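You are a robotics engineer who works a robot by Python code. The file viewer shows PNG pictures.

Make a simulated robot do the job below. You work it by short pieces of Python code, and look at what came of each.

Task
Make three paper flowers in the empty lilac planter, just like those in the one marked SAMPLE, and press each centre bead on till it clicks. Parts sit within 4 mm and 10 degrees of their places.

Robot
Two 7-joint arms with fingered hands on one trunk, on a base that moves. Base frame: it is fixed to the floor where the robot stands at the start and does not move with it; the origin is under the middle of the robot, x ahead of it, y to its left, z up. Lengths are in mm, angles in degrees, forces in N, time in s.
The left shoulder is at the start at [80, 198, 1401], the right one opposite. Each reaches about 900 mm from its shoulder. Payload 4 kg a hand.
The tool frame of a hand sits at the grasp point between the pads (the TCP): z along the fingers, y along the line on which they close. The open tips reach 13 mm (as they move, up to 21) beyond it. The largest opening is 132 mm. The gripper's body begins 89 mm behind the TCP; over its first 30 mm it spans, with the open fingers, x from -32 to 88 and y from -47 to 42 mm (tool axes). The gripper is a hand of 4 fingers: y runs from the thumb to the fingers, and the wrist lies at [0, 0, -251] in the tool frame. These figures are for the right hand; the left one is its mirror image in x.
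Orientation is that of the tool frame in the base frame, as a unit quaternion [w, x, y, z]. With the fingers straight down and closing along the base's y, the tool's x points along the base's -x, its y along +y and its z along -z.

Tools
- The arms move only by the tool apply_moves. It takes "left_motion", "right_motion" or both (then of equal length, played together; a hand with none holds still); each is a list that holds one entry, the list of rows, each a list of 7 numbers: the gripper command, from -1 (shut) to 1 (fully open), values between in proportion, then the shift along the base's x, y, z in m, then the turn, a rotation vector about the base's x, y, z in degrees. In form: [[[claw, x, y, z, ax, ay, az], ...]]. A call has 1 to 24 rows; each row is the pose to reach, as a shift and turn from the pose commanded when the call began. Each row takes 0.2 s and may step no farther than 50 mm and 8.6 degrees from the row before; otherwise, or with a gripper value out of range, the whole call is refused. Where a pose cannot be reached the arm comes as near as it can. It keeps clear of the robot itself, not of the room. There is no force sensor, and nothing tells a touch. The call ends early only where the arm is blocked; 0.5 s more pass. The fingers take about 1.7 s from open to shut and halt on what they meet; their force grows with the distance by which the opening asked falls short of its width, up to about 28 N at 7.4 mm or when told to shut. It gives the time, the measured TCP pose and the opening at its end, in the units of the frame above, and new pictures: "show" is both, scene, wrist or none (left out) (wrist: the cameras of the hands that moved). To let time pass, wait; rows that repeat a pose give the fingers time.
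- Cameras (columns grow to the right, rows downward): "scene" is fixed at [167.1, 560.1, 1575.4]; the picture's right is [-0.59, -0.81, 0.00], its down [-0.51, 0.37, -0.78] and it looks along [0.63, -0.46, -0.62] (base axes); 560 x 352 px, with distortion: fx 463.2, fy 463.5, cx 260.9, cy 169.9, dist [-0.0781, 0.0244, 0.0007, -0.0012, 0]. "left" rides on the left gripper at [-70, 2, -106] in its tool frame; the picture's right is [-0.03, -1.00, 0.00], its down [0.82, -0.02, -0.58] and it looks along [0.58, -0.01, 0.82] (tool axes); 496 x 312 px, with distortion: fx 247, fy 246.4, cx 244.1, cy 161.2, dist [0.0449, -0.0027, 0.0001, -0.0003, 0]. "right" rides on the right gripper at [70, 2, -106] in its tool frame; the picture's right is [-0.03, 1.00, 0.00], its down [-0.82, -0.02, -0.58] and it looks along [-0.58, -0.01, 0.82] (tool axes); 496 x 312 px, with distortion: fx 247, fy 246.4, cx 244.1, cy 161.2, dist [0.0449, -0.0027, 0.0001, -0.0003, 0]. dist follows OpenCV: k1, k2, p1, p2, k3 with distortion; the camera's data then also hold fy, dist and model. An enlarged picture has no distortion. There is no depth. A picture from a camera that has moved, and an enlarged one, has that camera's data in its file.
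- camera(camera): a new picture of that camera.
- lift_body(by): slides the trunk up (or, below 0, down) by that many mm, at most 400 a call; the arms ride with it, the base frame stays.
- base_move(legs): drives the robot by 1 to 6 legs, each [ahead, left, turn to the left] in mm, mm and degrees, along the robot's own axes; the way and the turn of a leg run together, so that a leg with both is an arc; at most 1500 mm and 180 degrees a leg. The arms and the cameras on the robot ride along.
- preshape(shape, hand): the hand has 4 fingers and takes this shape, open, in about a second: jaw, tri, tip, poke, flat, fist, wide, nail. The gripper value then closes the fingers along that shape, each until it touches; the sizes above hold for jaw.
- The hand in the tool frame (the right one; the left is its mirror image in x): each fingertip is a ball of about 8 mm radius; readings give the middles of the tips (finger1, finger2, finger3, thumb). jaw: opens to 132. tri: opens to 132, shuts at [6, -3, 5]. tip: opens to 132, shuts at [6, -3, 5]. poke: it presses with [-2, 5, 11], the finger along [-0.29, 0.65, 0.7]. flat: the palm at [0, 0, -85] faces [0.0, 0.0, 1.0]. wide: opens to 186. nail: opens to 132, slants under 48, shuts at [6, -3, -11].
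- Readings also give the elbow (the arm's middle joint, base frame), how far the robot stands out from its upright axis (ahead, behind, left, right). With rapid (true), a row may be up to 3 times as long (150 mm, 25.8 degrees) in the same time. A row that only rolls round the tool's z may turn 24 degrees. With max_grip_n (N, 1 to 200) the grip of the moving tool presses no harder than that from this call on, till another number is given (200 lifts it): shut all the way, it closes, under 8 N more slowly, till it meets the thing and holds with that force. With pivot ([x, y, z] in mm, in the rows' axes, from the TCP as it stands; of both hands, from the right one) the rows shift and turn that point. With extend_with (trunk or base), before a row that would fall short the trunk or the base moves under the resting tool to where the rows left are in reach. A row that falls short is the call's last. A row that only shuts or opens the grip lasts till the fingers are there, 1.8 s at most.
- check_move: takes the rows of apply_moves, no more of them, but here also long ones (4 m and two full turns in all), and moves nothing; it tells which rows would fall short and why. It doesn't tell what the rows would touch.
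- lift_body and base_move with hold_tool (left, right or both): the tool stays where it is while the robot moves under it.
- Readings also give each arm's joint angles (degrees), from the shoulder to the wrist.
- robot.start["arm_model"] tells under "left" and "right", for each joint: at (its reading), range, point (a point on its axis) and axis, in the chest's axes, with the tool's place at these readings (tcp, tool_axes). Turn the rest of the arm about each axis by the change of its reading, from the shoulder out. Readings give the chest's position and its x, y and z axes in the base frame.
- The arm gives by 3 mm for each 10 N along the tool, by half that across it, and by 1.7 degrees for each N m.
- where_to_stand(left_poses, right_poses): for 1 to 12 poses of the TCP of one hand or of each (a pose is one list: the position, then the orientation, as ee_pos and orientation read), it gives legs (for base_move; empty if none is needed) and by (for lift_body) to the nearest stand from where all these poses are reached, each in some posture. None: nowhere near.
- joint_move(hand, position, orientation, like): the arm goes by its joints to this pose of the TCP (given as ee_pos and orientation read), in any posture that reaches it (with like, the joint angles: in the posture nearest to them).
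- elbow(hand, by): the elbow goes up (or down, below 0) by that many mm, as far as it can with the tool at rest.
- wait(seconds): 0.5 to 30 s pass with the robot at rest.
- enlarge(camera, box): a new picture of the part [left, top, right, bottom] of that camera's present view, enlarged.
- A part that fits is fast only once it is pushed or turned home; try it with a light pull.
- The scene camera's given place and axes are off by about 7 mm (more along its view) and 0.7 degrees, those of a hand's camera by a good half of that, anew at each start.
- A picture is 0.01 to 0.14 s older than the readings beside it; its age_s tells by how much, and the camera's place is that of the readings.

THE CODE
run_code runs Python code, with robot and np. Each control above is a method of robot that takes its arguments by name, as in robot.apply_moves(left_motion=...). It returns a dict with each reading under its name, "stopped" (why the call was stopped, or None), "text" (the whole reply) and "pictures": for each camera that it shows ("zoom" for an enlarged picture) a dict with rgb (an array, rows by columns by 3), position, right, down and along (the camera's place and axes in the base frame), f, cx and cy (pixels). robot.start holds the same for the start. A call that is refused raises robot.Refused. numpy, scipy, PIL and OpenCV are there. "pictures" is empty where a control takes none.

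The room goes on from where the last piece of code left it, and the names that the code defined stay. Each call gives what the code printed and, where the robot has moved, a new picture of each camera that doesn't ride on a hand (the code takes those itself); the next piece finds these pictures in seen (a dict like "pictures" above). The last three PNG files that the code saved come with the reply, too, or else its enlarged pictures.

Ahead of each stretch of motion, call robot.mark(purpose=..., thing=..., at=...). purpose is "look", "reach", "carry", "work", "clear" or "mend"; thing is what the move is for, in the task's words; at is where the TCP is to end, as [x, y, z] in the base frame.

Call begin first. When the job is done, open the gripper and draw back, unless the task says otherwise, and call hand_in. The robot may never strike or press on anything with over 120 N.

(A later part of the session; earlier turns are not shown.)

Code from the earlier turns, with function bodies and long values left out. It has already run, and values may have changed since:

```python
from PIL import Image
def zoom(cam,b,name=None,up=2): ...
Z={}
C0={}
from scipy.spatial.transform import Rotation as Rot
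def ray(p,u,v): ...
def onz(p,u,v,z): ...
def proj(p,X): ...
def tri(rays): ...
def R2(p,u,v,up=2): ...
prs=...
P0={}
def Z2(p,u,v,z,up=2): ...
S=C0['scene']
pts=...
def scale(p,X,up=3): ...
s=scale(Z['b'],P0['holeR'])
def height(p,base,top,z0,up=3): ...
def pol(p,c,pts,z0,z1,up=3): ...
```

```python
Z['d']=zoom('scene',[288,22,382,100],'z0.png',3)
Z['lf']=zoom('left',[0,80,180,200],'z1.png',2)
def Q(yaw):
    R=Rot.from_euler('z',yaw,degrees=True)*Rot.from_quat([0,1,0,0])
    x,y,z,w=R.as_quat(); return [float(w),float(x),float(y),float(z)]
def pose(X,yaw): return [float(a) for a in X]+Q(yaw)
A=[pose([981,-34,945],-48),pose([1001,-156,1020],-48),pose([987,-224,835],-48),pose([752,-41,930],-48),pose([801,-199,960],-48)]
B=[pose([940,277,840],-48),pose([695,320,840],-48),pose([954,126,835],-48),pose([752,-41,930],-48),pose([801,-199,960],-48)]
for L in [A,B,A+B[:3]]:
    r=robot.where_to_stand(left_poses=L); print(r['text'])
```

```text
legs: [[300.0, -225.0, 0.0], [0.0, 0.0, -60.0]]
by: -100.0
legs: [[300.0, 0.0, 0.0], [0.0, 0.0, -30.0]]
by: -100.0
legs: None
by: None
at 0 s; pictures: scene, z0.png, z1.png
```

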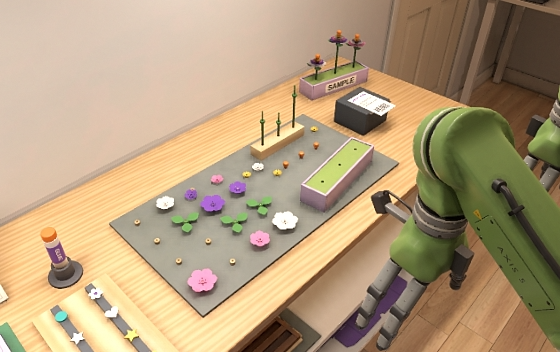

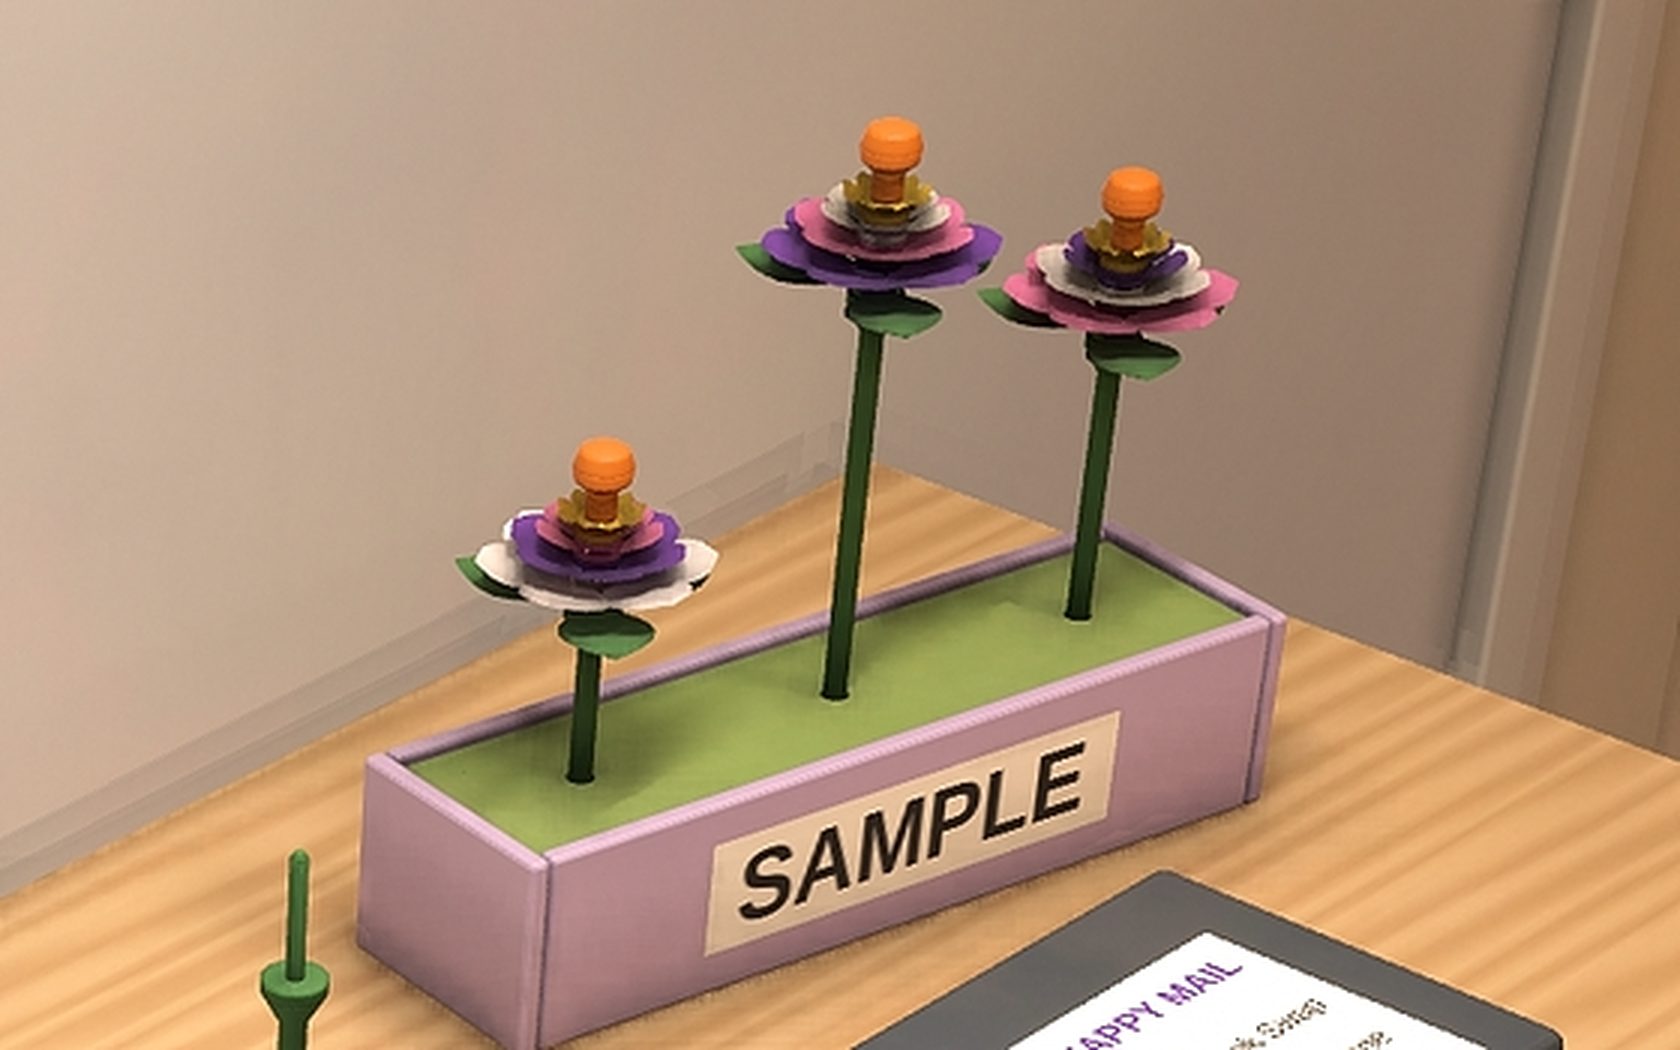

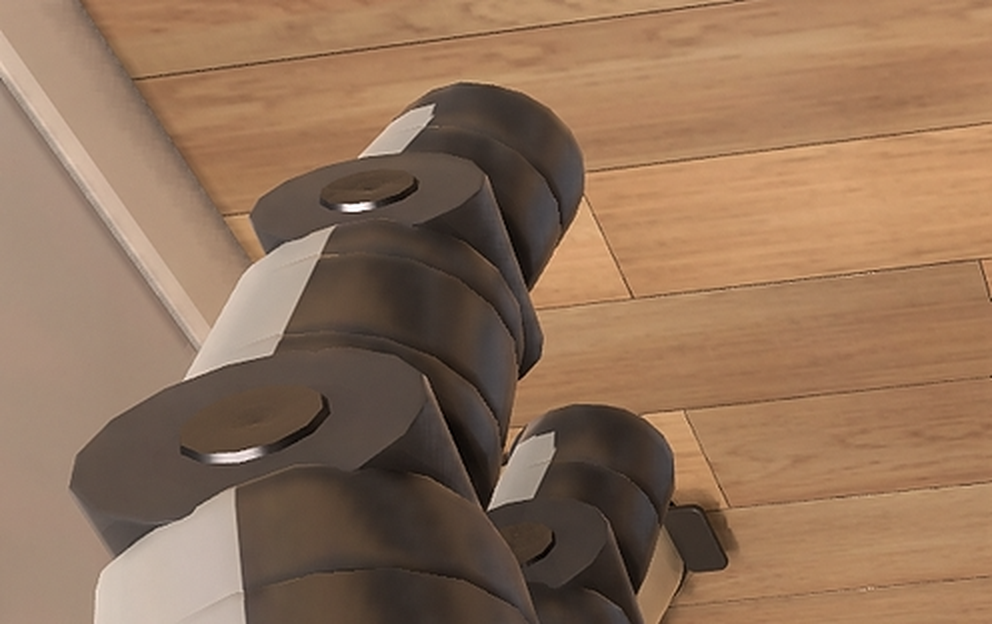

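```python
for z0 in [864,868,872,876]:
    hs=[height(Z['d'],b,t,z0) for b,t in [((580,778),(606,449)),((835,695),(892,128)),((1078,615),(1134,178))]]
    print(z0,[round(h[1],1) for h in hs],np.linalg.norm(hs[0][0]-hs[2][0])/2,[h[0] for h in hs])
print('neck bottom',[round(height(Z['d'],b,t,870)[1],1) for b,t in [((580,778),(601,516)),((835,695),(888,197)),((1078,615),(1128,245))]])
print('target spacing', np.linalg.norm(Z2(Z['s4'],644,501,872)-Z2(Z['s4'],874,274,872))/2)
print('sample leaf',pol(Z['d'],(595,590),[(457,558),(617,657)],920,920))
AM=robot.start['arm_model']
def fk(hand,q,pts=False):
    m=AM[hand]; R=np.eye(3); t=np.zeros(3); P=[]
    for i in range(7):
        a=np.array(m['axis'][i]); p=np.array(m['point'][i]); P.append(R@p+t)
        Ri=Rot.from_rotvec(a/np.linalg.norm(a)*np.radians(q[i]-m['at'][i])).as_matrix()
        t=R@(p-Ri@p)+t; R=R@Ri
    X=R@np.array(m['tcp'])+t; RR=R@np.array(m['tool_axes']).T
    return (X,RR,P) if pts else (X,RR)
from scipy.optimize import least_squares
def Rz(a): return Rot.from_euler('z',a,degrees=True).as_matrix()
RD=np.diag([-1.,1,-1])
def ik(hand,X,R,base,q0=None,zc=1401):
    Rb=Rz(base[2]); Xc=Rb.T@(np.array(X)-[base[0],base[1],zc]); Rc=Rb.T@R
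    m=AM[hand]; lo,hi=np.array(m['range']).T
    q0=np.array(m['at'] if q0 is None else q0,float)
    def f(q):
        x,r=fk(hand,q); return np.r_[x-Xc,200*Rot.from_matrix(r@Rc.T).as_rotvec(),0.002*(q-q0)]
    s=least_squares(f,np.clip(q0,lo+.1,hi-.1),bounds=(lo,hi))
    return s.x,np.linalg.norm(s.fun[:6])
for base,zc in [((300,-225,-20),1301),((320,-350,0),1301),((310,-300,-30),1251)]:
    print(base,zc)
    for p in A:
        q,e=ik('left',p[:3],Rz(-48)@RD,base,zc=zc); print('  ',p[:3],q,round(e,1))
```

```text
864 [np.float64(87.1), np.float64(148.3), np.float64(117.5)] 82.24789429474154 [array([1167.3, -386.4,  864. ]), array([1163.1, -468.5,  864. ]), array([1159.4, -550.7,  864. ])]
868 [np.float64(86.6), np.float64(147.5), np.float64(116.9)] 81.78543776230002 [array([1161.7, -381.1,  868. ]), array([1157.5, -462.7,  868. ]), array([1153.8, -544.4,  868. ])]
872 [np.float64(86.1), np.float64(146.7), np.float64(116.2)] 81.32298122985839 [array([1156. , -375.7,  872. ]), array([1151.9, -456.9,  872. ]), array([1148.2, -538.2,  872. ])]
876 [np.float64(85.6), np.float64(145.8), np.float64(115.6)] 80.86052469741675 [array([1150.4, -370.4,  876. ]), array([1146.3, -451.1,  876. ]), array([1142.6, -532. ,  876. ])]
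neck bottom [np.float64(69.3), np.float64(130.2), np.float64(99.4)]
target spacing 82.03435650767553
sample leaf [(np.float64(36.4), np.float64(25.5)), (np.float64(35.5), np.float64(147.1))]
(300, -225, -20) 1301
   [981.0, -34.0, 945.0] [  21.7   18.9   75.4    2.   140.5  113.6 -172. ] 25.3
   [1001.0, -156.0, 1020.0] [  10.5   36.2   65.     2.   134.2  127.5 -172. ] 9.3
   [987.0, -224.0, 835.0] [   3.9   35.5   24.8   31.4  143.4  112.  -158.5] 0.0
   [752.0, -41.0, 930.0] [  17.7  -64.2   95.    76.8  132.7  122.4 -172. ] 49.3
   [801.0, -199.0, 960.0] [  -1.2  -30.8   95.    49.1  122.4  144.  -172. ] 14.2
(320, -350, 0) 1301
   [981.0, -34.0, 945.0] [   8.9   42.2   47.6    2.   142.   107.1 -172. ] 39.9
   [1001.0, -156.0, 1020.0] [  -1.5   51.2   45.8    2.   137.8  119.7 -172. ] 23.8
   [987.0, -224.0, 835.0] [  -6.9   48.3   12.5   25.9  146.9  105.  -164.2] 0.0
   [752.0, -41.0, 930.0] [   8.1  -51.9   95.    62.3  134.3  113.8 -172. ] 77.7
   [801.0, -199.0, 960.0] [  -9.4  -27.7   95.    43.2  128.8  133.1 -172. ] 36.3
(310, -300, -30) 1251
   [981.0, -34.0, 945.0] [  40.4    4.7   95.     2.   138.1  111.7 -172. ] 66.4
   [1001.0, -156.0, 1020.0] [  28.8   13.9   95.     2.   133.   126.3 -172. ] 53.9
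   [987.0, -224.0, 835.0] [  23.8   11.6   66.8   17.9  139.8  118.8 -172. ] 0.0
   [752.0, -41.0, 930.0] [  37.6  -66.    95.    82.   126.   120.9 -172. ] 106.6
   [801.0, -199.0, 960.0] [  18.8  -59.9   95.    85.7  124.7  136.5 -172. ] 65.3
at 0 s; pictures: none, as the robot has not moved
```

```python
robot.mark(purpose='reach',thing='short stem',at=[991,-95,915])
r=robot.preshape(shape='tip',hand='left'); print(r['text'])
p=robot.camera(camera='left')['pictures']['left']
def save(p,name,up=2):
    im=Image.fromarray(p['rgb']); im=im.resize((im.width*up,im.height*up),Image.LANCZOS); im.save(name)
save(p,'left.png')
Z['h']=zoom('scene',[320,180,500,352],'z0.png',2)
```

```text
time_s: 0.9
left_ee_pos: [346.4, 176.0, 1050.9]
left_orientation: [-0.001, 0.0, 1.0, 0.0]
left_finger_gap: 131.9
left_shape: tip
left_fingertips: [[-17.6, 73.8, 4.3], [18.3, 74.1, 5.3], [18.5, -73.9, 4.9], [-17.6, -73.4, 4.5]]
left_joint angles: [-4.6, -59.5, 93.0, 83.6, 109.3, 160.2, -156.2]
left_elbow: [58.5, 197.4, 1199.1]
right_ee_pos: [353.7, -160.4, 1051.1]
right_orientation: [0.001, 0.0, 1.0, -0.001]
right_finger_gap: 132.2
right_shape: jaw
right_fingertips: [[17.8, 73.7, 4.9], [-18.4, 73.6, 5.0], [-18.1, -73.9, 5.1], [17.7, -73.9, 4.9]]
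right_joint angles: [-7.7, -56.8, 92.9, 81.2, 108.5, 161.0, 26.1]
right_elbow: [69.6, -198.1, 1195.5]
trunk travel left (down, up): [-811.0, 29.0]
robot x, y, heading: [3.6, -4.9, -0.0]
stands out: [441.0, 275.0, 275.0, 275.0]
chest position: [0.3, -0.9, 1401.2]
chest axes: [[1.0, 0.0, -0.0007], [0.0, 1.0, 0.0], [0.0007, 0.0, 1.0]]
at 1 s; pictures: scene, left.png, z0.png
```

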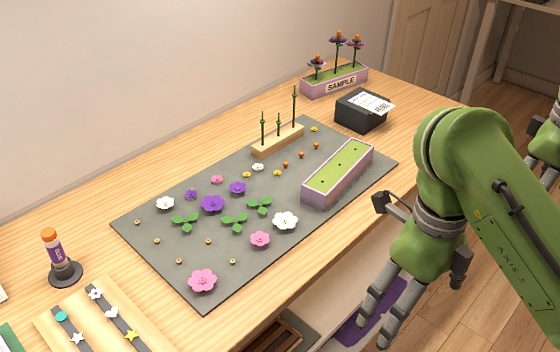

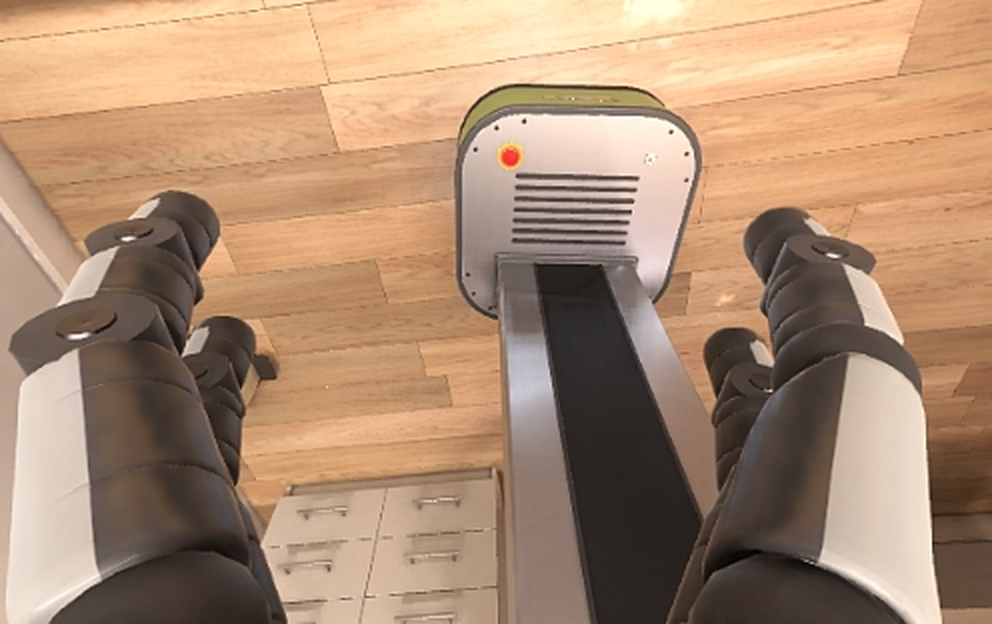

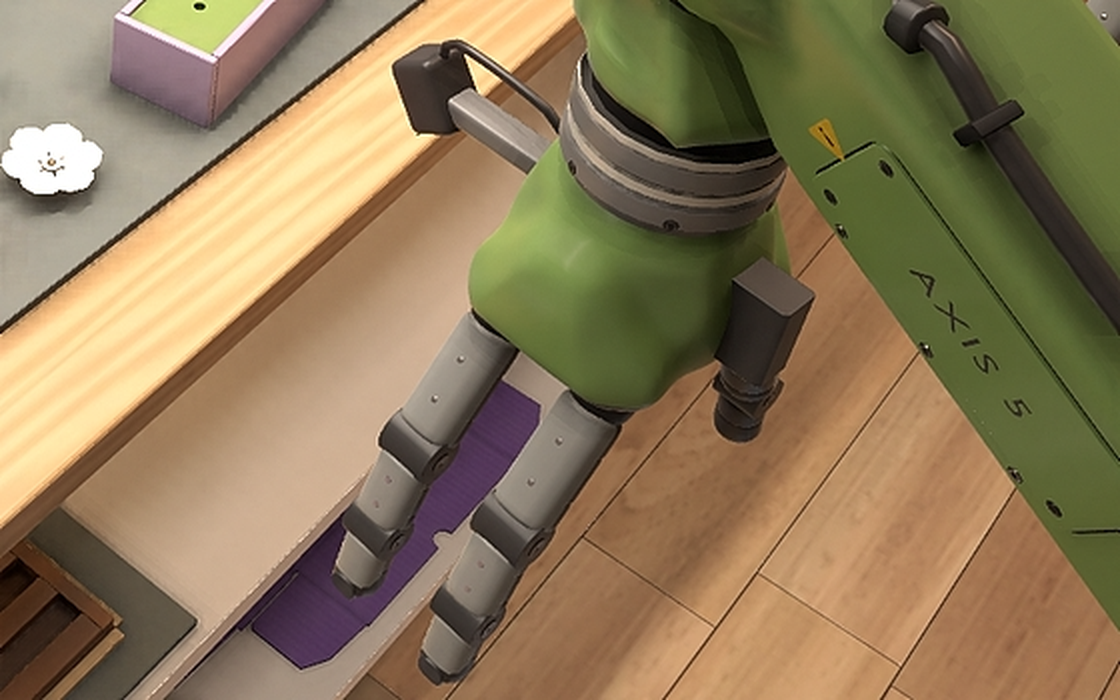

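```python
def rodr(a,t):
    K=np.array([[0,-a[2],a[1]],[a[2],0,-a[0]],[-a[1],a[0],0]]); return np.eye(3)+np.sin(t)*K+(1-np.cos(t))*K@K
def fkj(hand,q):
    m=AM[hand]; R=np.eye(3); t=np.zeros(3); P=[];Ax=[]
    for i in range(7):
        a=np.array(m['axis'][i]); a=a/np.linalg.norm(a); p=np.array(m['point'][i]); P.append(R@p+t); Ax.append(R@a)
        Ri=rodr(a,np.radians(q[i]-m['at'][i])); t=R@(p-Ri@p)+t; R=R@Ri
    X=R@np.array(m['tcp'])+t; RR=R@np.array(m['tool_axes']).T
    P=np.array(P);Ax=np.array(Ax)
    J=np.vstack([np.cross(Ax,X-P).T,200*Ax.T])*np.pi/180
    return X,RR,J,P
def ik2(hand,X,R,base,zc,q0=None,margin=4,free7=False):
    Rb=Rz(base[2]); Xc=Rb.T@(np.array(X)-[base[0],base[1],zc]); Rc=Rb.T@R
    m=AM[hand]; lo,hi=np.array(m['range']).T; lo=lo+margin; hi=hi-margin
    if free7: lo[6]=-400;hi[6]=400
    q=np.clip(np.array(m['at'] if q0 is None else q0,float),lo,hi)
    for it in range(60):
        x,r,J,P=fkj(hand,q); e=np.r_[Xc-x,200*Rot.from_matrix(Rc@r.T).as_rotvec()]
        if np.linalg.norm(e)<0.05: break
        act=np.ones(7,bool)
        for _ in range(3):
            Ja=J*act; dq=Ja.T@np.linalg.solve(Ja@Ja.T+0.05*np.eye(6),e)
            bad=((q<=lo+1e-6)&(dq<0))|((q>=hi-1e-6)&(dq>0))
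            if not bad.any(): break
            act&=~bad
        dq*=min(1,20/max(1e-9,np.abs(dq).max())); q=np.clip(q+dq,lo,hi)
    return q,np.linalg.norm(e)
TG={'st1':[981,-34,990],'st3':[1001,-156,1030],'y3':[987,-224,830],'whiteM':[940,277,838],'pinkL':[695,320,838],'pinkS':[954,126,830],'Lhi':[752,-41,1010],'Llo':[752,-41,920],'Mhi':[776,-120,1060],'Rlo':[801,-199,950]}
def uv2xy(u,v): return (Rz(8.7)@[u,v,0])[:2]
import time
t0=time.time();res=[]
for h in [-15,-30,-45]:
  for u in [240,260]:
    for v in [-160,-220,-280]:
      for zc in [1330,1400]:
        b=[*uv2xy(u,v),h]
        es=[ik2('left',X,Rz(60)@RD,b,zc,free7=True)[1] for X in TG.values()]
        print(h,u,v,zc,np.round(b[:2]),np.round(es))
print(time.time()-t0)
```

```text
-15 240 -160 1330 [ 261. -122.] [ 0.  0. 47.  0.  0.  0. 11.  0. 24.  0.]
-15 240 -160 1400 [ 261. -122.] [ 0.  6. 70. 27.  0.  5.  0.  0.  0.  0.]
-15 240 -220 1330 [ 271. -181.] [ 0.  0. 24. 10.  0.  0. 15.  0. 36.  0.]
-15 240 -220 1400 [ 271. -181.] [ 0.  0. 47. 37.  0.  6.  0.  0.  0.  0.]
-15 240 -280 1330 [ 280. -240.] [ 0.  0.  2. 28.  0.  0. 17.  0. 41.  0.]
-15 240 -280 1400 [ 280. -240.] [ 0.  0. 28. 52.  0. 15.  0.  0.  0.  0.]
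-15 260 -160 1330 [ 281. -119.] [ 0.  0. 35.  0.  0.  0. 15.  0. 32.  0.]
-15 260 -160 1400 [ 281. -119.] [ 0.  0. 59.  6.  0.  0.  0.  0.  0.  0.]
-15 260 -220 1330 [ 290. -178.] [ 0.  0.  8.  0.  0.  0. 18.  0. 41.  0.]
-15 260 -220 1400 [ 290. -178.] [ 0.  0. 36. 24.  0.  0.  0.  0.  0.  0.]
-15 260 -280 1330 [ 299. -237.] [ 0.  0.  0. 14.  0.  0. 19.  0. 45.  0.]
-15 260 -280 1400 [ 299. -237.] [ 0.  0. 15. 39.  0.  0.  0.  0.  3.  0.]
-30 240 -160 1330 [ 261. -122.] [ 0.  0.  5.  0.  0.  0. 19.  0. 42.  0.]
-30 240 -160 1400 [ 261. -122.] [ 0.  0. 33.  6.  0.  0.  0.  0.  0.  0.]
-30 240 -220 1330 [ 271. -181.] [ 0.  0.  0.  0.  0.  0. 20.  0. 46.  0.]
-30 240 -220 1400 [ 271. -181.] [ 0.  0. 10. 26.  0.  0.  0.  0.  5.  0.]
-30 240 -280 1330 [ 280. -240.] [ 0.  0.  0. 23.  0.  0. 20.  0. 47.  0.]
-30 240 -280 1400 [ 280. -240.] [ 0.  0.  0. 47.  0.  0.  0.  0.  7.  0.]
-30 260 -160 1330 [ 281. -119.] [ 0.  0.  0.  0.  0.  0. 20.  0. 45.  0.]
-30 260 -160 1400 [ 281. -119.] [ 0.  0. 23.  0.  0.  0.  0.  0.  3.  0.]
-30 260 -220 1330 [ 290. -178.] [ 0.  0.  0.  0.  0.  0. 20.  0. 47.  0.]
-30 260 -220 1400 [ 290. -178.] [ 0.  0.  0. 10.  0.  0.  0.  0.  7.  0.]
-30 260 -280 1330 [ 299. -237.] [ 0.  0.  0.  5.  0.  0. 20.  0. 57.  0.]
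-30 260 -280 1400 [ 299. -237.] [ 0.  0.  0. 34.  0.  0.  0.  0.  9.  0.]
-45 240 -160 1330 [ 261. -122.] [ 0.  0.  0.  0.  0.  0. 20.  0. 47.  0.]
-45 240 -160 1400 [ 261. -122.] [0. 0. 0. 6. 0. 0. 0. 0. 7. 0.]
-45 240 -220 1330 [ 271. -181.] [ 0.  0.  0.  2. 17.  0. 20.  0. 58.  0.]
-45 240 -220 1400 [ 271. -181.] [ 0.  0.  0. 29. 17.  0.  0.  0.  9.  0.]
-45 240 -280 1330 [ 280. -240.] [ 0.  0.  0. 29. 41.  0. 20.  0. 53.  0.]
-45 240 -280 1400 [ 280. -240.] [ 0.  0.  0. 51. 41.  0.  0.  0.  9.  0.]
-45 260 -160 1330 [ 281. -119.] [ 0.  0.  0.  0.  2.  0. 22.  0. 48.  0.]
-45 260 -160 1400 [ 281. -119.] [0. 0. 0. 0. 2. 0. 0. 0. 9. 0.]
-45 260 -220 1330 [ 290. -178.] [ 0.  0.  0.  0. 26.  0. 20.  0. 49.  0.]
-45 260 -220 1400 [ 290. -178.] [ 0.  0.  0. 17. 26.  0.  0.  0.  9.  0.]
-45 260 -280 1330 [ 299. -237.] [ 0.  0.  0. 15. 51.  0. 20.  0. 47.  0.]
-45 260 -280 1400 [ 299. -237.] [ 0.  0.  0. 38. 51.  0.  0.  0.  9.  0.]
10.621717929840088
at 1 s; pictures: none, as the robot has not moved
```

```python
L0=C0['left'];R0=C0['right']
for z in [150,200,250,300]:
    print(z,[Z2(L0,u,v,z)[:2] for u,v in [(456,200),(701,170),(580,112),(478,124),(682,132),(470,290),(670,290)]])
print('floor-level outline',[Z2(L0,u,v,30)[:2] for u,v in [(580,85),(490,92),(655,100),(468,112)]])
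# shelves
rr=np.array([np.cos(np.radians(8.7)),np.sin(np.radians(8.7)),0]); vv=np.array([-rr[1],rr[0],0])
def line_uz(pa,a,pb,b):
    out=[]
    A=[];B=[]
    for p,q in ((pa,a),(pb,b)):
        o,d=R2(p,*q); n=np.cross(d,vv); A.append([n@rr,n[2]]); B.append(n@o)
    return np.linalg.solve(A,B)
print('table edge', Z2(R0,500,402,818)@rr, Z2(R0,760,372,818)@rr)
for z in [100,200,300,400,500]:
    print(z,'R: upper shelf',Z2(R0,500,240,z)@rr,'lower',Z2(R0,500,160,z)@rr,' S: upper',Z2(S,660,672,z)@rr,'lower',Z2(S,800,622,z)@rr)
Z['u']=zoom('scene',[230,230,450,352],'z0.png',2)
```

```text
150 [array([ 20.1, 235.9]), array([  94.8, -262.7]), array([200.1,  -2.7]), array([173.8, 191.3]), array([ 167.5, -205.2]), array([-202.8,  205.3]), array([-190.5, -269.7])]
200 [array([ 39.7, 232.9]), array([ 110.7, -240.9]), array([210.8,   6.1]), array([185.8, 190.6]), array([ 179.8, -186.3]), array([-172.1,  203.9]), array([-160.5, -247.6])]
250 [array([ 59.3, 230. ]), array([ 126.6, -219.1]), array([221.5,  15. ]), array([197.9, 189.8]), array([ 192.1, -167.4]), array([-141.4,  202.4]), array([-130.4, -225.4])]
300 [array([ 79., 227.]), array([ 142.6, -197.3]), array([232.2,  23.9]), array([209.9, 189.1]), array([ 204.5, -148.4]), array([-110.7,  201. ]), array([-100.3, -203.3])]
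floor-level outline [array([226.1, -16.8]), array([208.6, 168.8]), array([ 200.6, -177.7]), array([168.6, 214.7])]
table edge 585.7008626342744 589.0203085158912
100 R: upper shelf 762.6119502407855 lower 579.8931991154176  S: upper 721.5117537901568 lower 600.9209478079142
200 R: upper shelf 714.7903702716036 lower 549.3418224662138  S: upper 689.5466433195076 lower 577.1292686767149
300 R: upper shelf 666.9687903024218 lower 518.7904458170101  S: upper 657.5815328488584 lower 553.3375895455155
400 R: upper shelf 619.14721033324 lower 488.23906916780624  S: upper 625.6164223782092 lower 529.5459104143162
500 R: upper shelf 571.325630364058 lower 457.68769251860243  S: upper 593.6513119075601 lower 505.7542312831168
at 1 s; pictures: z0.png
```

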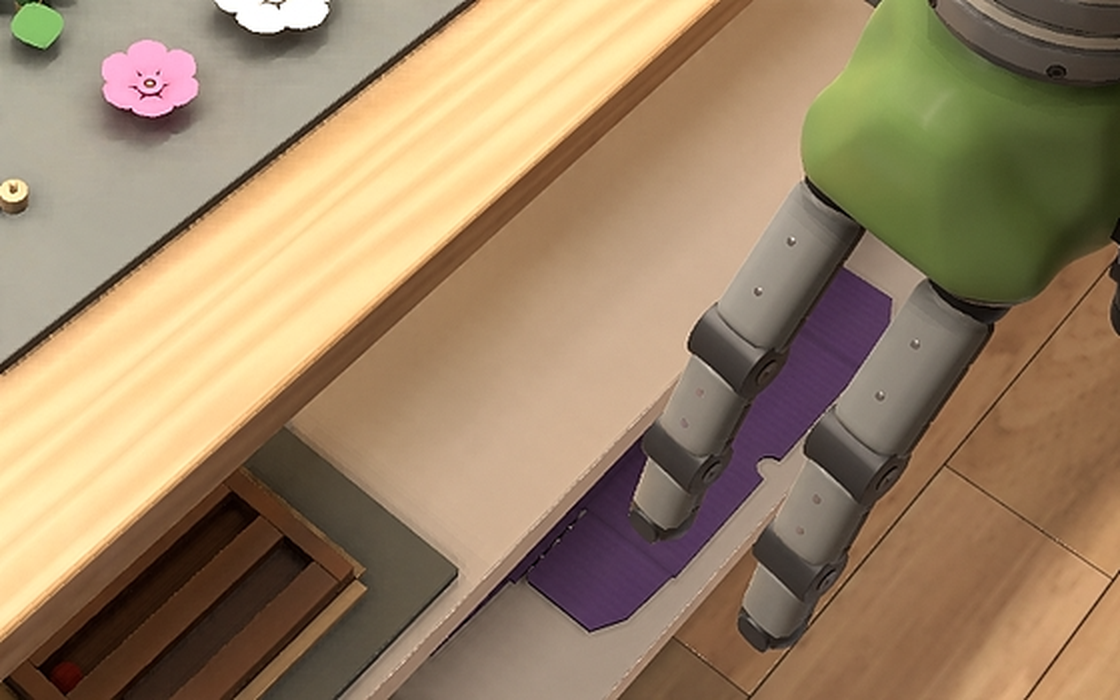

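```python
th=np.radians(-36); D=np.array([278,-119.])
V=np.array([[np.sin(th)/th,-(1-np.cos(th))/th],[(1-np.cos(th))/th,np.sin(th)/th]])
al=np.linalg.solve(V,D); print(al)
robot.mark(purpose='reach',thing='short stem',at=[660,-180,1051])
r=robot.base_move(legs=[[float(al[0]),float(al[1]),-36.0]]); print(r['text'])
LAST=r
p=robot.camera(camera='left')['pictures']['left']; save(p,'left.png'); print({k:v for k,v in p.items() if k!='rgb'})
```

```text
[306.2 -27.7]
time_s: 3.7
left_ee_pos: [660.4, -182.5, 1049.8]
left_orientation: [0.0, 0.311, 0.95, 0.0]
left_finger_gap: 131.9
left_shape: tip
left_fingertips: [[-17.6, 73.8, 4.3], [18.3, 74.1, 5.3], [18.5, -73.9, 4.9], [-17.6, -73.4, 4.5]]
left_joint angles: [-4.6, -59.5, 93.1, 83.5, 109.3, 160.2, -156.2]
left_elbow: [441.8, 8.5, 1198.4]
right_ee_pos: [467.2, -459.7, 1050.6]
right_orientation: [-0.002, 0.312, 0.95, 0.001]
right_finger_gap: 132.2
right_shape: jaw
right_fingertips: [[17.8, 73.7, 4.9], [-18.4, 73.6, 5.0], [-18.1, -73.9, 5.1], [17.7, -73.9, 4.9]]
right_joint angles: [-7.6, -56.7, 93.0, 81.0, 108.4, 161.1, 26.1]
right_elbow: [212.2, -320.0, 1194.0]
trunk travel left (down, up): [-811.0, 29.0]
robot x, y, heading: [274.2, -117.9, -36.4]
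stands out: [442.0, 275.0, 275.0, 275.0]
chest position: [277.6, -121.8, 1401.8]
chest axes: [[0.8062, -0.5916, -0.0019], [0.5916, 0.8062, 0.0002], [0.0015, -0.0013, 1.0]]
{'position': array([ 717.4, -224.2, 1155.9]), 'right': array([-0.6, -0.8,  0. ]), 'down': array([-0.7,  0.5,  0.6]), 'along': array([-0.5,  0.3, -0.8]), 'f': 247.0, 'cx': 244.1, 'cy': 161.2, 'fy': 246.4, 'dist': array([ 0., -0.,  0., -0.,  0.]), 'model': 'radial', 'age_s': 0.031}
at 4 s; pictures: scene, left.png
```

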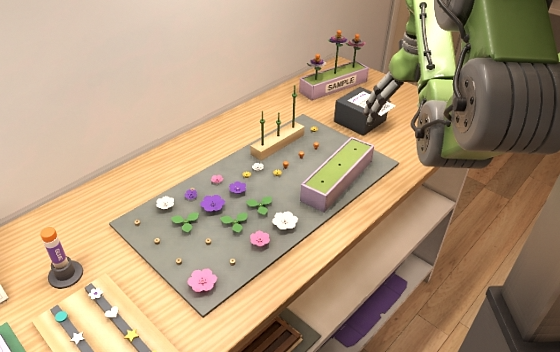

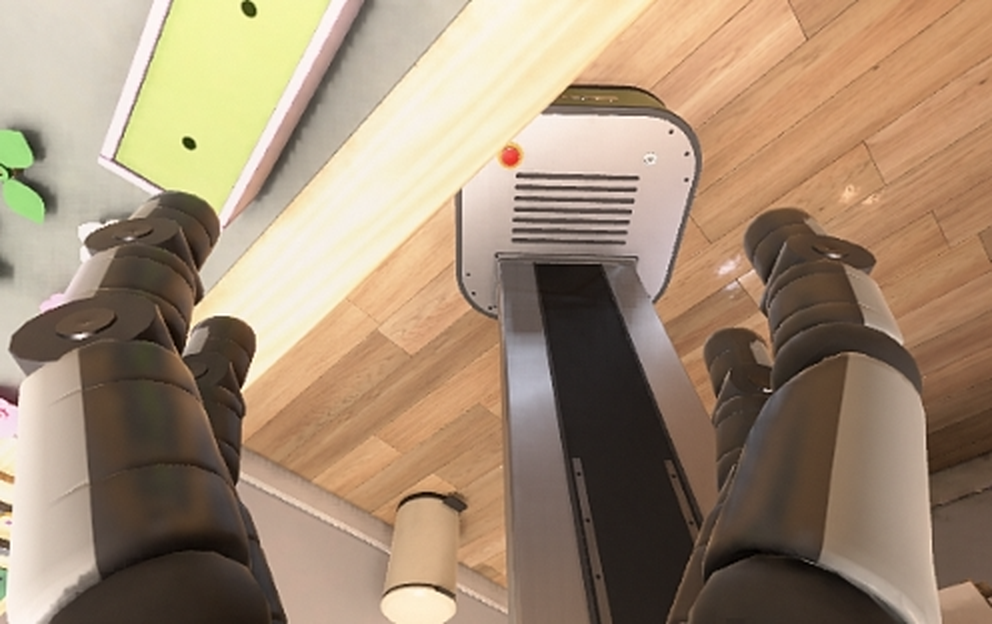

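```python
np.set_printoptions(precision=2,suppress=True,linewidth=160)
def qR(q): return Rot.from_quat([q[1],q[2],q[3],q[0]]).as_matrix()
CMD={'p':np.array(LAST['left_ee_pos'],float),'R':qR(LAST['left_orientation']),'g':1.0}
LOG=[]
def gv(gap): return float(np.clip(gap/66-1,-1,1))
def TR(yaw): return Rz(yaw)@RD
def yaw_of(R): return np.degrees(np.arctan2(-R[1,0],-R[0,0]))
def report(r):
    R=qR(r['left_orientation']); e=Rot.from_matrix(R@CMD['R'].T).as_rotvec()*180/np.pi
    print('t',r['time_s'],'cmd',CMD['p'],'yaw %.1f'%yaw_of(CMD['R']),'err',np.array(r['left_ee_pos'])-CMD['p'],'rot',e,'gap',r['left_finger_gap'],'stopped',r['stopped'])
    print('   tips',r['left_fingertips'],'q',r['left_joint angles'],'chest',r['chest position'])
def send(poses,check=False,**kw):
    # poses: list of (p,R,g)
    global LAST
    rows=[]
    for p,R,g in poses:
        rv=Rot.from_matrix(R@CMD['R'].T).as_rotvec()*180/np.pi
        rows.append([float(g)]+[float(a) for a in (np.array(p)-CMD['p'])/1000]+[float(a) for a in rv])
    if check:
        return robot.check_move(left_motion=[rows])
    r=robot.apply_moves(left_motion=[rows],**kw)
    CMD['p']=np.array(poses[-1][0],float); CMD['R']=np.array(poses[-1][1]); CMD['g']=poses[-1][2]
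    LAST=r; LOG.append({'cmd':(CMD['p'].copy(),CMD['R'].copy(),CMD['g']),'r':{k:v for k,v in r.items() if k!='pictures'}})
    report(r)
    if r['stopped']: print(r['text'])
    return r
def path(way,yaw=None,g=None,R1=None,vmax=40,wmax=7.5,n=None,gspan=(0,1),rspan=(0,1),corner=25):
    """smooth path from CMD through waypoints, eased; yaw is absolute (unwrapped from the present one)"""
    P=np.array([CMD['p']]+[np.array(w,float) for w in way])
    seg=np.linalg.norm(np.diff(P,axis=0),axis=1); s=np.r_[0,np.cumsum(seg)]; L=max(s[-1],1e-6)
    ss=np.linspace(0,L,400); D=np.stack([np.interp(ss,s,P[:,i]) for i in range(3)],1)
    if len(P)>2 and corner>0:
        w=min(int(corner/L*400),150)
        if w>0:
            pad=np.vstack([2*D[0]-D[w:0:-1],D,2*D[-1]-D[-2:-w-2:-1]]); k=np.ones(2*w+1)/(2*w+1)
            D=np.stack([np.convolve(pad[:,i],k,'valid') for i in range(3)],1)
    R0=CMD['R']
    if R1 is None: R1=R0 if yaw is None else TR(yaw)
    rv=Rot.from_matrix(R1@R0.T).as_rotvec(); ang=np.degrees(np.linalg.norm(rv))
    g0=CMD['g']; g1=g0 if g is None else g
    def ease(t,a=0.25):
        t=np.clip(t,0,1); v=1/(1-a)
        return np.where(t<a,v*t*t/(2*a),np.where(t>1-a,1-v*(1-t)**2/(2*a),v*(t-a/2)))
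    if n is None: n=int(max(2,np.ceil(L/vmax*1.34),np.ceil(ang/wmax*1.34/(rspan[1]-rspan[0])),np.ceil(abs(g1-g0)/2*9/(gspan[1]-gspan[0]))))
    out=[]
    for i in range(1,n+1):
        t=i/n; e=float(ease(t)); p=np.array([np.interp(e*L,ss,D[:,j]) for j in range(3)])
        if i==n: p=P[-1]
        er=float(ease((t-rspan[0])/(rspan[1]-rspan[0])))
        eg=float(np.clip((t-gspan[0])/(gspan[1]-gspan[0]),0,1))
        out.append((p,Rot.from_rotvec(rv*er).as_matrix()@R0,g0+(g1-g0)*eg))
    return out
def go(way,check=False,kw={},**k):
    ps=path(way,**k)
    if check: 
        print(len(ps),send(ps[:24] if len(ps)<=24 else ps[1::2],check=True)['text']); return
    while ps:
        r=send(ps[:24],**kw); ps=ps[24:]
        if r['stopped']: break
    return r
VIEWS=[]
def snap(cam='left',box=None,name=None,up=2):
    p=robot.camera(camera=cam)['pictures'][cam] if box is None else robot.enlarge(camera=cam,box=[int(round(b)) for b in box])['pictures']['zoom']
    p=dict(p); p['cam']=cam; p['log']=len(LOG)-1; p['id']=len(VIEWS); VIEWS.append(p)
    if name: save(p,name,up)
    return p
va=snap('left',[30,0,190,110])
robot.mark(purpose='reach',thing='tall stem',at=[1001,-156,968])
go([[800,-130,1052]],yaw=5,g=gv(30),check=True)
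go([[800,-130,1052]],yaw=5,g=gv(30))
p=snap('left',name='left.png'); print(p['id'],p['position'])
snap('scene',[260,20,460,200],'z0.png');
```

```text
8 left hand would fall short: row 4, 5, 6, 7, 8 (row 4: the arm would meet the robot's body; short by 9.0 mm and 3.0 degrees; another posture of the arm reaches the last pose; with extend_with the robot looks for a place from which the rows are in reach)
left fingertips at the last pose, as now bent (base frame): [[810.0, -54.0, 1048.0], [774.0, -57.0, 1049.0], [787.0, -204.0, 1049.0], [823.0, -201.0, 1049.0]]
t 5.7 cmd [ 800. -130. 1052.] yaw 5.0 err [-79.3 -28.6   0.6] rot [ -0.13   0.34 -22.61] gap 80.9 stopped None
   tips [[-18.3, 48.2, 4.7], [18.3, 47.9, 4.7], [18.4, -47.6, 4.1], [-18.0, -49.8, 5.2]] q [6.7, -49.1, 93.2, 73.2, 107.7, 162.1, -150.4] chest [277.9, -119.7, 1402.4]
1 [ 789.  -178.  1158.9]
at 6 s; pictures: scene, left.png, z0.png
```

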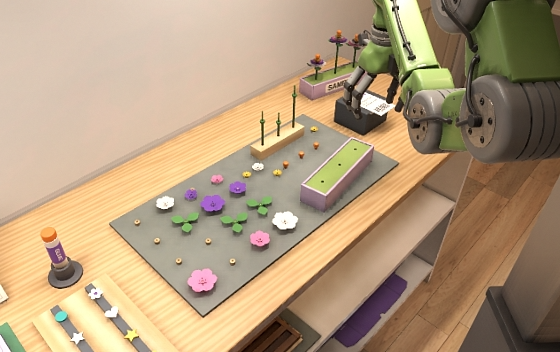

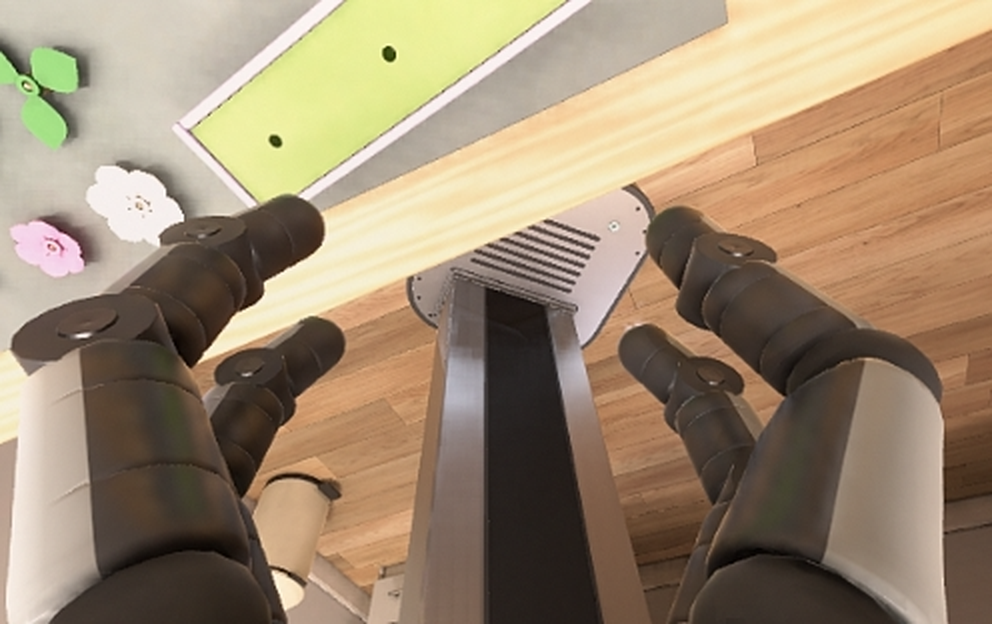

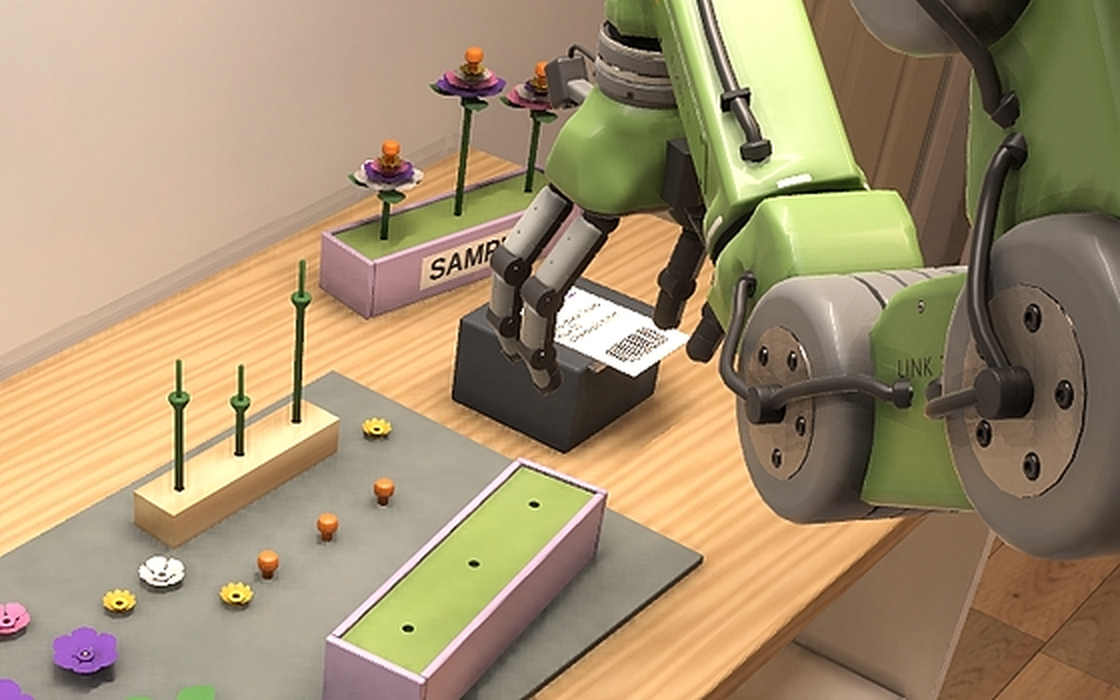

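```python
r=robot.check_move(left_motion=[[[CMD['g'],0,0,0,0,0,0]]]); print(r['text']); print(r.keys())
print(LAST['text'])
```

```text
every row is in reach
left fingertips at the last pose, as now bent (base frame): [[753.0, -118.0, 1047.0], [719.0, -107.0, 1047.0], [690.0, -198.0, 1047.0], [724.0, -210.0, 1047.0]]
dict_keys(['stopped', 'text', 'every row is in reach', 'left fingertips at the last pose, as now bent (base frame)', 'pictures'])
time_s: 5.7
left_ee_pos: [720.7, -158.6, 1052.6]
left_orientation: [-0.003, 0.153, 0.988, -0.001]
left_finger_gap: 80.9
left_shape: tip
left_fingertips: [[-18.3, 48.2, 4.7], [18.3, 47.9, 4.7], [18.4, -47.6, 4.1], [-18.0, -49.8, 5.2]]
left_joint angles: [6.7, -49.1, 93.2, 73.2, 107.7, 162.1, -150.4]
left_elbow: [472.7, -15.1, 1196.8]
left hand out of reach, approached as far as the arm can: row 4 (row 4: the arm would meet the robot's body; short by 8.0 mm and 2.0 degrees)
right_ee_pos: [466.6, -457.6, 1051.3]
right_orientation: [-0.001, 0.312, 0.95, 0.001]
right_finger_gap: 132.2
right_shape: jaw
right_fingertips: [[17.8, 73.7, 4.9], [-18.4, 73.6, 5.0], [-18.1, -73.9, 5.1], [17.7, -73.9, 4.9]]
right_joint angles: [-7.6, -56.7, 93.0, 81.1, 108.4, 161.1, 26.1]
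right_elbow: [212.2, -320.0, 1194.0]
left joints allow a turn about the tool's z of: [0.0, -320.0]
trunk travel left (down, up): [-811.0, 29.0]
robot x, y, heading: [274.1, -117.9, -36.4]
stands out: [474.0, 275.0, 310.0, 275.0]
chest position: [277.9, -119.7, 1402.4]
chest axes: [[0.8063, -0.5915, -0.0009], [0.5915, 0.8063, -0.0001], [0.0008, -0.0005, 1.0]]
at 6 s; pictures: scene
```

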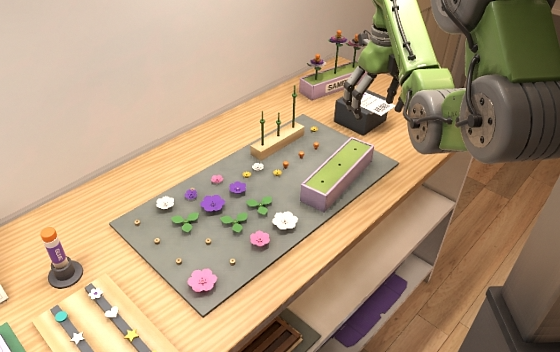

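```python
CMD['p']=np.array([721.3,-158.4,1052.2]); CMD['R']=TR(-17.6); CMD['g']=gv(80.9)
def chk(lst,show=True):
    ps=[(np.array(l[:3],float),TR(l[3]),CMD['g']) for l in lst]
    t=send(ps,check=True)['text'].split('\n')[0]
    if show: print(lst[-1],'->',t[:260])
    return t
pre=[[850,-190,1052,0],[983,-156,1030,5]]
chk(pre)
for tgt in [[752,-41,990],[752,-41,960],[752,-41,930],[776,-120,1040],[776,-120,1000],[801,-199,1010],[801,-199,960]]:
    for yw in [10,90]:
        chk(pre+[tgt+[yw]])
for tgt in [[940,277,838],[695,320,838],[729,86,838],[808,97,838],[987,-224,828],[954,126,828]]:
    chk(pre+[[tgt[0],tgt[1],950,90],tgt+[90]])
```

```text
[983, -156, 1030, 5] -> left hand would fall short: row 1, 2 (row 1: the arm would meet the robot's body; short by 133.0 mm and 18.0 degrees; another posture of the arm reaches the last pose; with extend_with the robot looks for a place from which the rows are in reach)
[752, -41, 990, 10] -> left hand would fall short: row 1, 2, 3 (row 1: the arm would meet the robot's body; short by 133.0 mm and 18.0 degrees; another posture of the arm reaches the last pose; with extend_with the robot looks for a place from which the rows are in reach)
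[752, -41, 990, 90] -> left hand would fall short: row 1, 2, 3 (row 1: the arm would meet the robot's body; short by 133.0 mm and 18.0 degrees; another posture of the arm reaches the last pose; with extend_with the robot looks for a place from which the rows are in reach)
[752, -41, 960, 10] -> left hand would fall short: row 1, 2, 3 (row 1: the arm would meet the robot's body; short by 133.0 mm and 18.0 degrees; another posture of the arm reaches the last pose; with extend_with the robot looks for a place from which the rows are in reach)
[752, -41, 960, 90] -> left hand would fall short: row 1, 2, 3 (row 1: the arm would meet the robot's body; short by 133.0 mm and 18.0 degrees; another posture of the arm reaches the last pose; with extend_with the robot looks for a place from which the rows are in reach)
[752, -41, 930, 10] -> left hand would fall short: row 1, 2, 3 (row 1: the arm would meet the robot's body; short by 133.0 mm and 18.0 degrees; another posture of the arm reaches the last pose; with extend_with the robot looks for a place from which the rows are in reach)
[752, -41, 930, 90] -> left hand would fall short: row 1, 2, 3 (row 1: the arm would meet the robot's body; short by 133.0 mm and 18.0 degrees; another posture of the arm reaches the last pose; with extend_with the robot looks for a place from which the rows are in reach)
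[776, -120, 1040, 10] -> left hand would fall short: row 1, 2, 3 (row 1: the arm would meet the robot's body; short by 133.0 mm and 18.0 degrees; another posture of the arm reaches the last pose; with extend_with the robot looks for a place from which the rows are in reach)
[776, -120, 1040, 90] -> left hand would fall short: row 1, 2, 3 (row 1: the arm would meet the robot's body; short by 133.0 mm and 18.0 degrees; another posture of the arm reaches the last pose; with extend_with the robot looks for a place from which the rows are in reach)
[776, -120, 1000, 10] -> left hand would fall short: row 1, 2, 3 (row 1: the arm would meet the robot's body; short by 133.0 mm and 18.0 degrees; another posture of the arm reaches the last pose; with extend_with the robot looks for a place from which the rows are in reach)
[776, -120, 1000, 90] -> left hand would fall short: row 1, 2, 3 (row 1: the arm would meet the robot's body; short by 133.0 mm and 18.0 degrees; another posture of the arm reaches the last pose; with extend_with the robot looks for a place from which the rows are in reach)
[801, -199, 1010, 10] -> left hand would fall short: row 1, 2, 3 (row 1: the arm would meet the robot's body; short by 133.0 mm and 18.0 degrees; another posture of the arm reaches the last pose; with extend_with the robot looks for a place from which the rows are in reach)
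[801, -199, 1010, 90] -> left hand would fall short: row 1, 2, 3 (row 1: the arm would meet the robot's body; short by 133.0 mm and 18.0 degrees; another posture of the arm reaches the last pose; with extend_with the robot looks for a place from which the rows are in reach)
[801, -199, 960, 10] -> left hand would fall short: row 1, 2, 3 (row 1: the arm would meet the robot's body; short by 133.0 mm and 18.0 degrees; another posture of the arm reaches the last pose; with extend_with the robot looks for a place from which the rows are in reach)
[801, -199, 960, 90] -> left hand would fall short: row 1, 2, 3 (row 1: the arm would meet the robot's body; short by 133.0 mm and 18.0 degrees; another posture of the arm reaches the last pose; with extend_with the robot looks for a place from which the rows are in reach)
[940, 277, 838, 90] -> left hand would fall short: row 1, 2, 3, 4 (row 1: the arm would meet the robot's body; short by 133.0 mm and 18.0 degrees; another posture of the arm reaches the last pose; with extend_with the robot looks for a place from which the rows are in reach)
[695, 320, 838, 90] -> left hand would fall short: row 1, 2, 3, 4 (row 1: the arm would meet the robot's body; short by 133.0 mm and 18.0 degrees; another posture of the arm reaches the last pose; with extend_with the robot looks for a place from which the rows are in reach)
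[729, 86, 838, 90] -> left hand would fall short: row 1, 2, 3, 4 (row 1: the arm would meet the robot's body; short by 133.0 mm and 18.0 degrees; another posture of the arm reaches the last pose; with extend_with the robot looks for a place from which the rows are in reach)
[808, 97, 838, 90] -> left hand would fall short: row 1, 2, 3, 4 (row 1: the arm would meet the robot's body; short by 133.0 mm and 18.0 degrees; another posture of the arm reaches the last pose; with extend_with the robot looks for a place from which the rows are in reach)
[987, -224, 828, 90] -> left hand would fall short: row 1, 2, 3, 4 (row 1: the arm would meet the robot's body; short by 133.0 mm and 18.0 degrees; the last pose is in reach with the trunk moved by -150.0 mm; with extend_with the robot looks for a place from which the rows are in rea
[954, 126, 828, 90] -> left hand would fall short: row 1, 2, 3, 4 (row 1: the arm would meet the robot's body; short by 133.0 mm and 18.0 degrees; another posture of the arm reaches the last pose; with extend_with the robot looks for a place from which the rows are in reach)
at 6 s; pictures: scene
```

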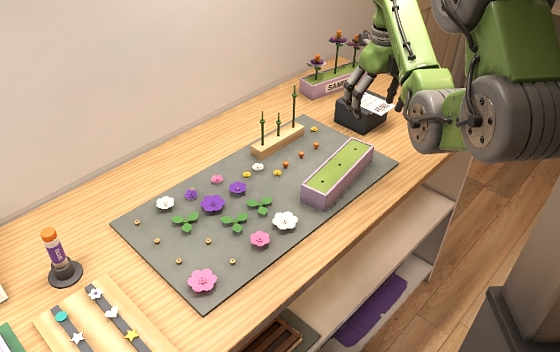

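```python
p0=CMD['p']
for d,dy in [([30,0,0],0),([30,-18,0],0),([30,-30,0],0),([0,-30,0],0),([0,30,0],0),([0,0,-30],0),([0,0,30],0),([-30,0,0],0),([0,0,0],20),([0,0,0],-15),([100,-60,0],0),([100,-60,-50],0),([100,0,-50],0),([200,-115,0],0)]:
    t=chk([list(p0+d)+[-17.6+dy]],False); print(d,dy,t[:200])
```

```text
[30, 0, 0] 0 left hand would fall short: row 1 (row 1: the arm would meet the robot's body; short by 30.0 mm and 0.0 degrees; no clear posture reaches the last pose from here; it does with the base 71.0 mm ahead a
[30, -18, 0] 0 every row is in reach
[30, -30, 0] 0 every row is in reach
[0, -30, 0] 0 every row is in reach
[0, 30, 0] 0 left hand would fall short: row 1 (row 1: the arm would meet the robot's body; short by 30.0 mm and 0.0 degrees; no clear posture reaches the last pose from here; it does with the base 0.0 mm ahead an
[0, 0, -30] 0 every row is in reach
[0, 0, 30] 0 left hand would fall short: row 1 (row 1: the arm would meet the robot's body; short by 30.0 mm and 0.0 degrees; no clear posture reaches the last pose from here; it does with the base -100.0 mm ahead
[-30, 0, 0] 0 every row is in reach
[0, 0, 0] 20 every row is in reach
[0, 0, 0] -15 every row is in reach
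[100, -60, 0] 0 every row is in reach
[100, -60, -50] 0 every row is in reach
[100, 0, -50] 0 left hand would fall short: row 1 (row 1: the arm would meet the robot's body; short by 112.0 mm and 0.0 degrees; another posture of the arm reaches the last pose; with extend_with the robot looks for
[200, -115, 0] 0 every row is in reach
at 6 s; pictures: scene
```

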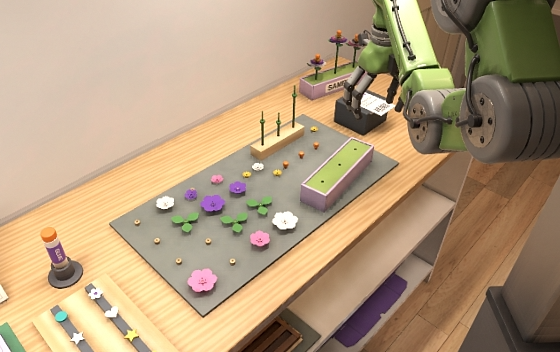

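```python
SH=np.array([458.7,-8.8]); HD=-36.3
def polar(r,j1,z,dy=60): 
    a=np.radians(HD+j1); return [SH[0]+r*np.cos(a),SH[1]+r*np.sin(a),z,HD+j1+dy]
import re
for z in [930,1030]:
  for j1 in [0,10,20,30,45,60,80]:
    lst=[polar(520,5,1000),polar(520,j1,z)]+[polar(r,j1,z) for r in range(480,219,-20)]
    t=chk(lst,False)
    m=re.search(r'row (\d+)',t)
    k=int(m.group(1)) if m and 'every' not in t else None
    print(z,j1,'first fail r',None if k is None else (k if k<3 else 480-20*(k-3)), re.search(r'\((.*?);',t).group(1) if k else '')
```

```text
930 0 first fail r None 
930 10 first fail r None 
930 20 first fail r None 
930 30 first fail r None 
930 45 first fail r None 
930 60 first fail r None 
930 80 first fail r None 
1030 0 first fail r None 
1030 10 first fail r 300 row 12: the arm would meet the robot's body
1030 20 first fail r 300 row 12: the arm would meet the robot's body
1030 30 first fail r 300 row 12: the arm would meet the robot's body
1030 45 first fail r 300 row 12: the arm would meet the robot's body
1030 60 first fail r None 
1030 80 first fail r None
at 6 s; pictures: scene
```

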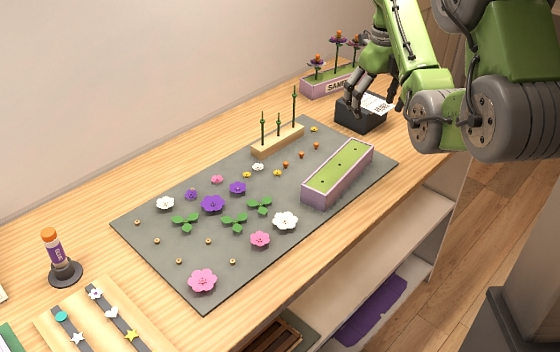

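```python
for pre in [[[790,-198,1045,-10],[983,-156,1030,5]],[[830,-221,1045,-10],[983,-156,1030,5]],[[860,-238,1045,-10],[983,-156,1030,5]]]:
    chk(pre)
for tgt in [[752,-41,1000],[752,-41,960],[752,-41,930],[776,-120,1045],[801,-199,1020],[801,-199,960]]:
    for yw in [0,90]:
        chk(pre+[tgt+[yw]])
for tgt in [[940,277,838],[695,320,838],[729,86,838],[808,97,838],[987,-224,828],[954,126,828]]:
    chk(pre+[[tgt[0],tgt[1],950,90],tgt+[90]])
```

```text
[983, -156, 1030, 5] -> every row is in reach
[983, -156, 1030, 5] -> every row is in reach
[983, -156, 1030, 5] -> every row is in reach
[752, -41, 1000, 0] -> left hand would fall short: row 3 (row 3: the arm would meet the robot's body; short by 9.0 mm and 0.0 degrees; another posture of the arm reaches the last pose; with extend_with the robot looks for a place from which the rows are in reach)
[752, -41, 1000, 90] -> every row is in reach
[752, -41, 960, 0] -> every row is in reach
[752, -41, 960, 90] -> every row is in reach
[752, -41, 930, 0] -> every row is in reach
[752, -41, 930, 90] -> every row is in reach
[776, -120, 1045, 0] -> every row is in reach
[776, -120, 1045, 90] -> every row is in reach
[801, -199, 1020, 0] -> every row is in reach
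[801, -199, 1020, 90] -> every row is in reach
[801, -199, 960, 0] -> every row is in reach
[801, -199, 960, 90] -> every row is in reach
[940, 277, 838, 90] -> every row is in reach
[695, 320, 838, 90] -> every row is in reach
[729, 86, 838, 90] -> every row is in reach
[808, 97, 838, 90] -> every row is in reach
[987, -224, 828, 90] -> left hand would fall short: row 4 (row 4: the arm is stretched; short by 16.0 mm and 0.0 degrees; the last pose is in reach with the trunk moved by -150.0 mm; with extend_with the robot looks for a place from which the rows are in reach)
[954, 126, 828, 90] -> every row is in reach
at 6 s; pictures: scene
```

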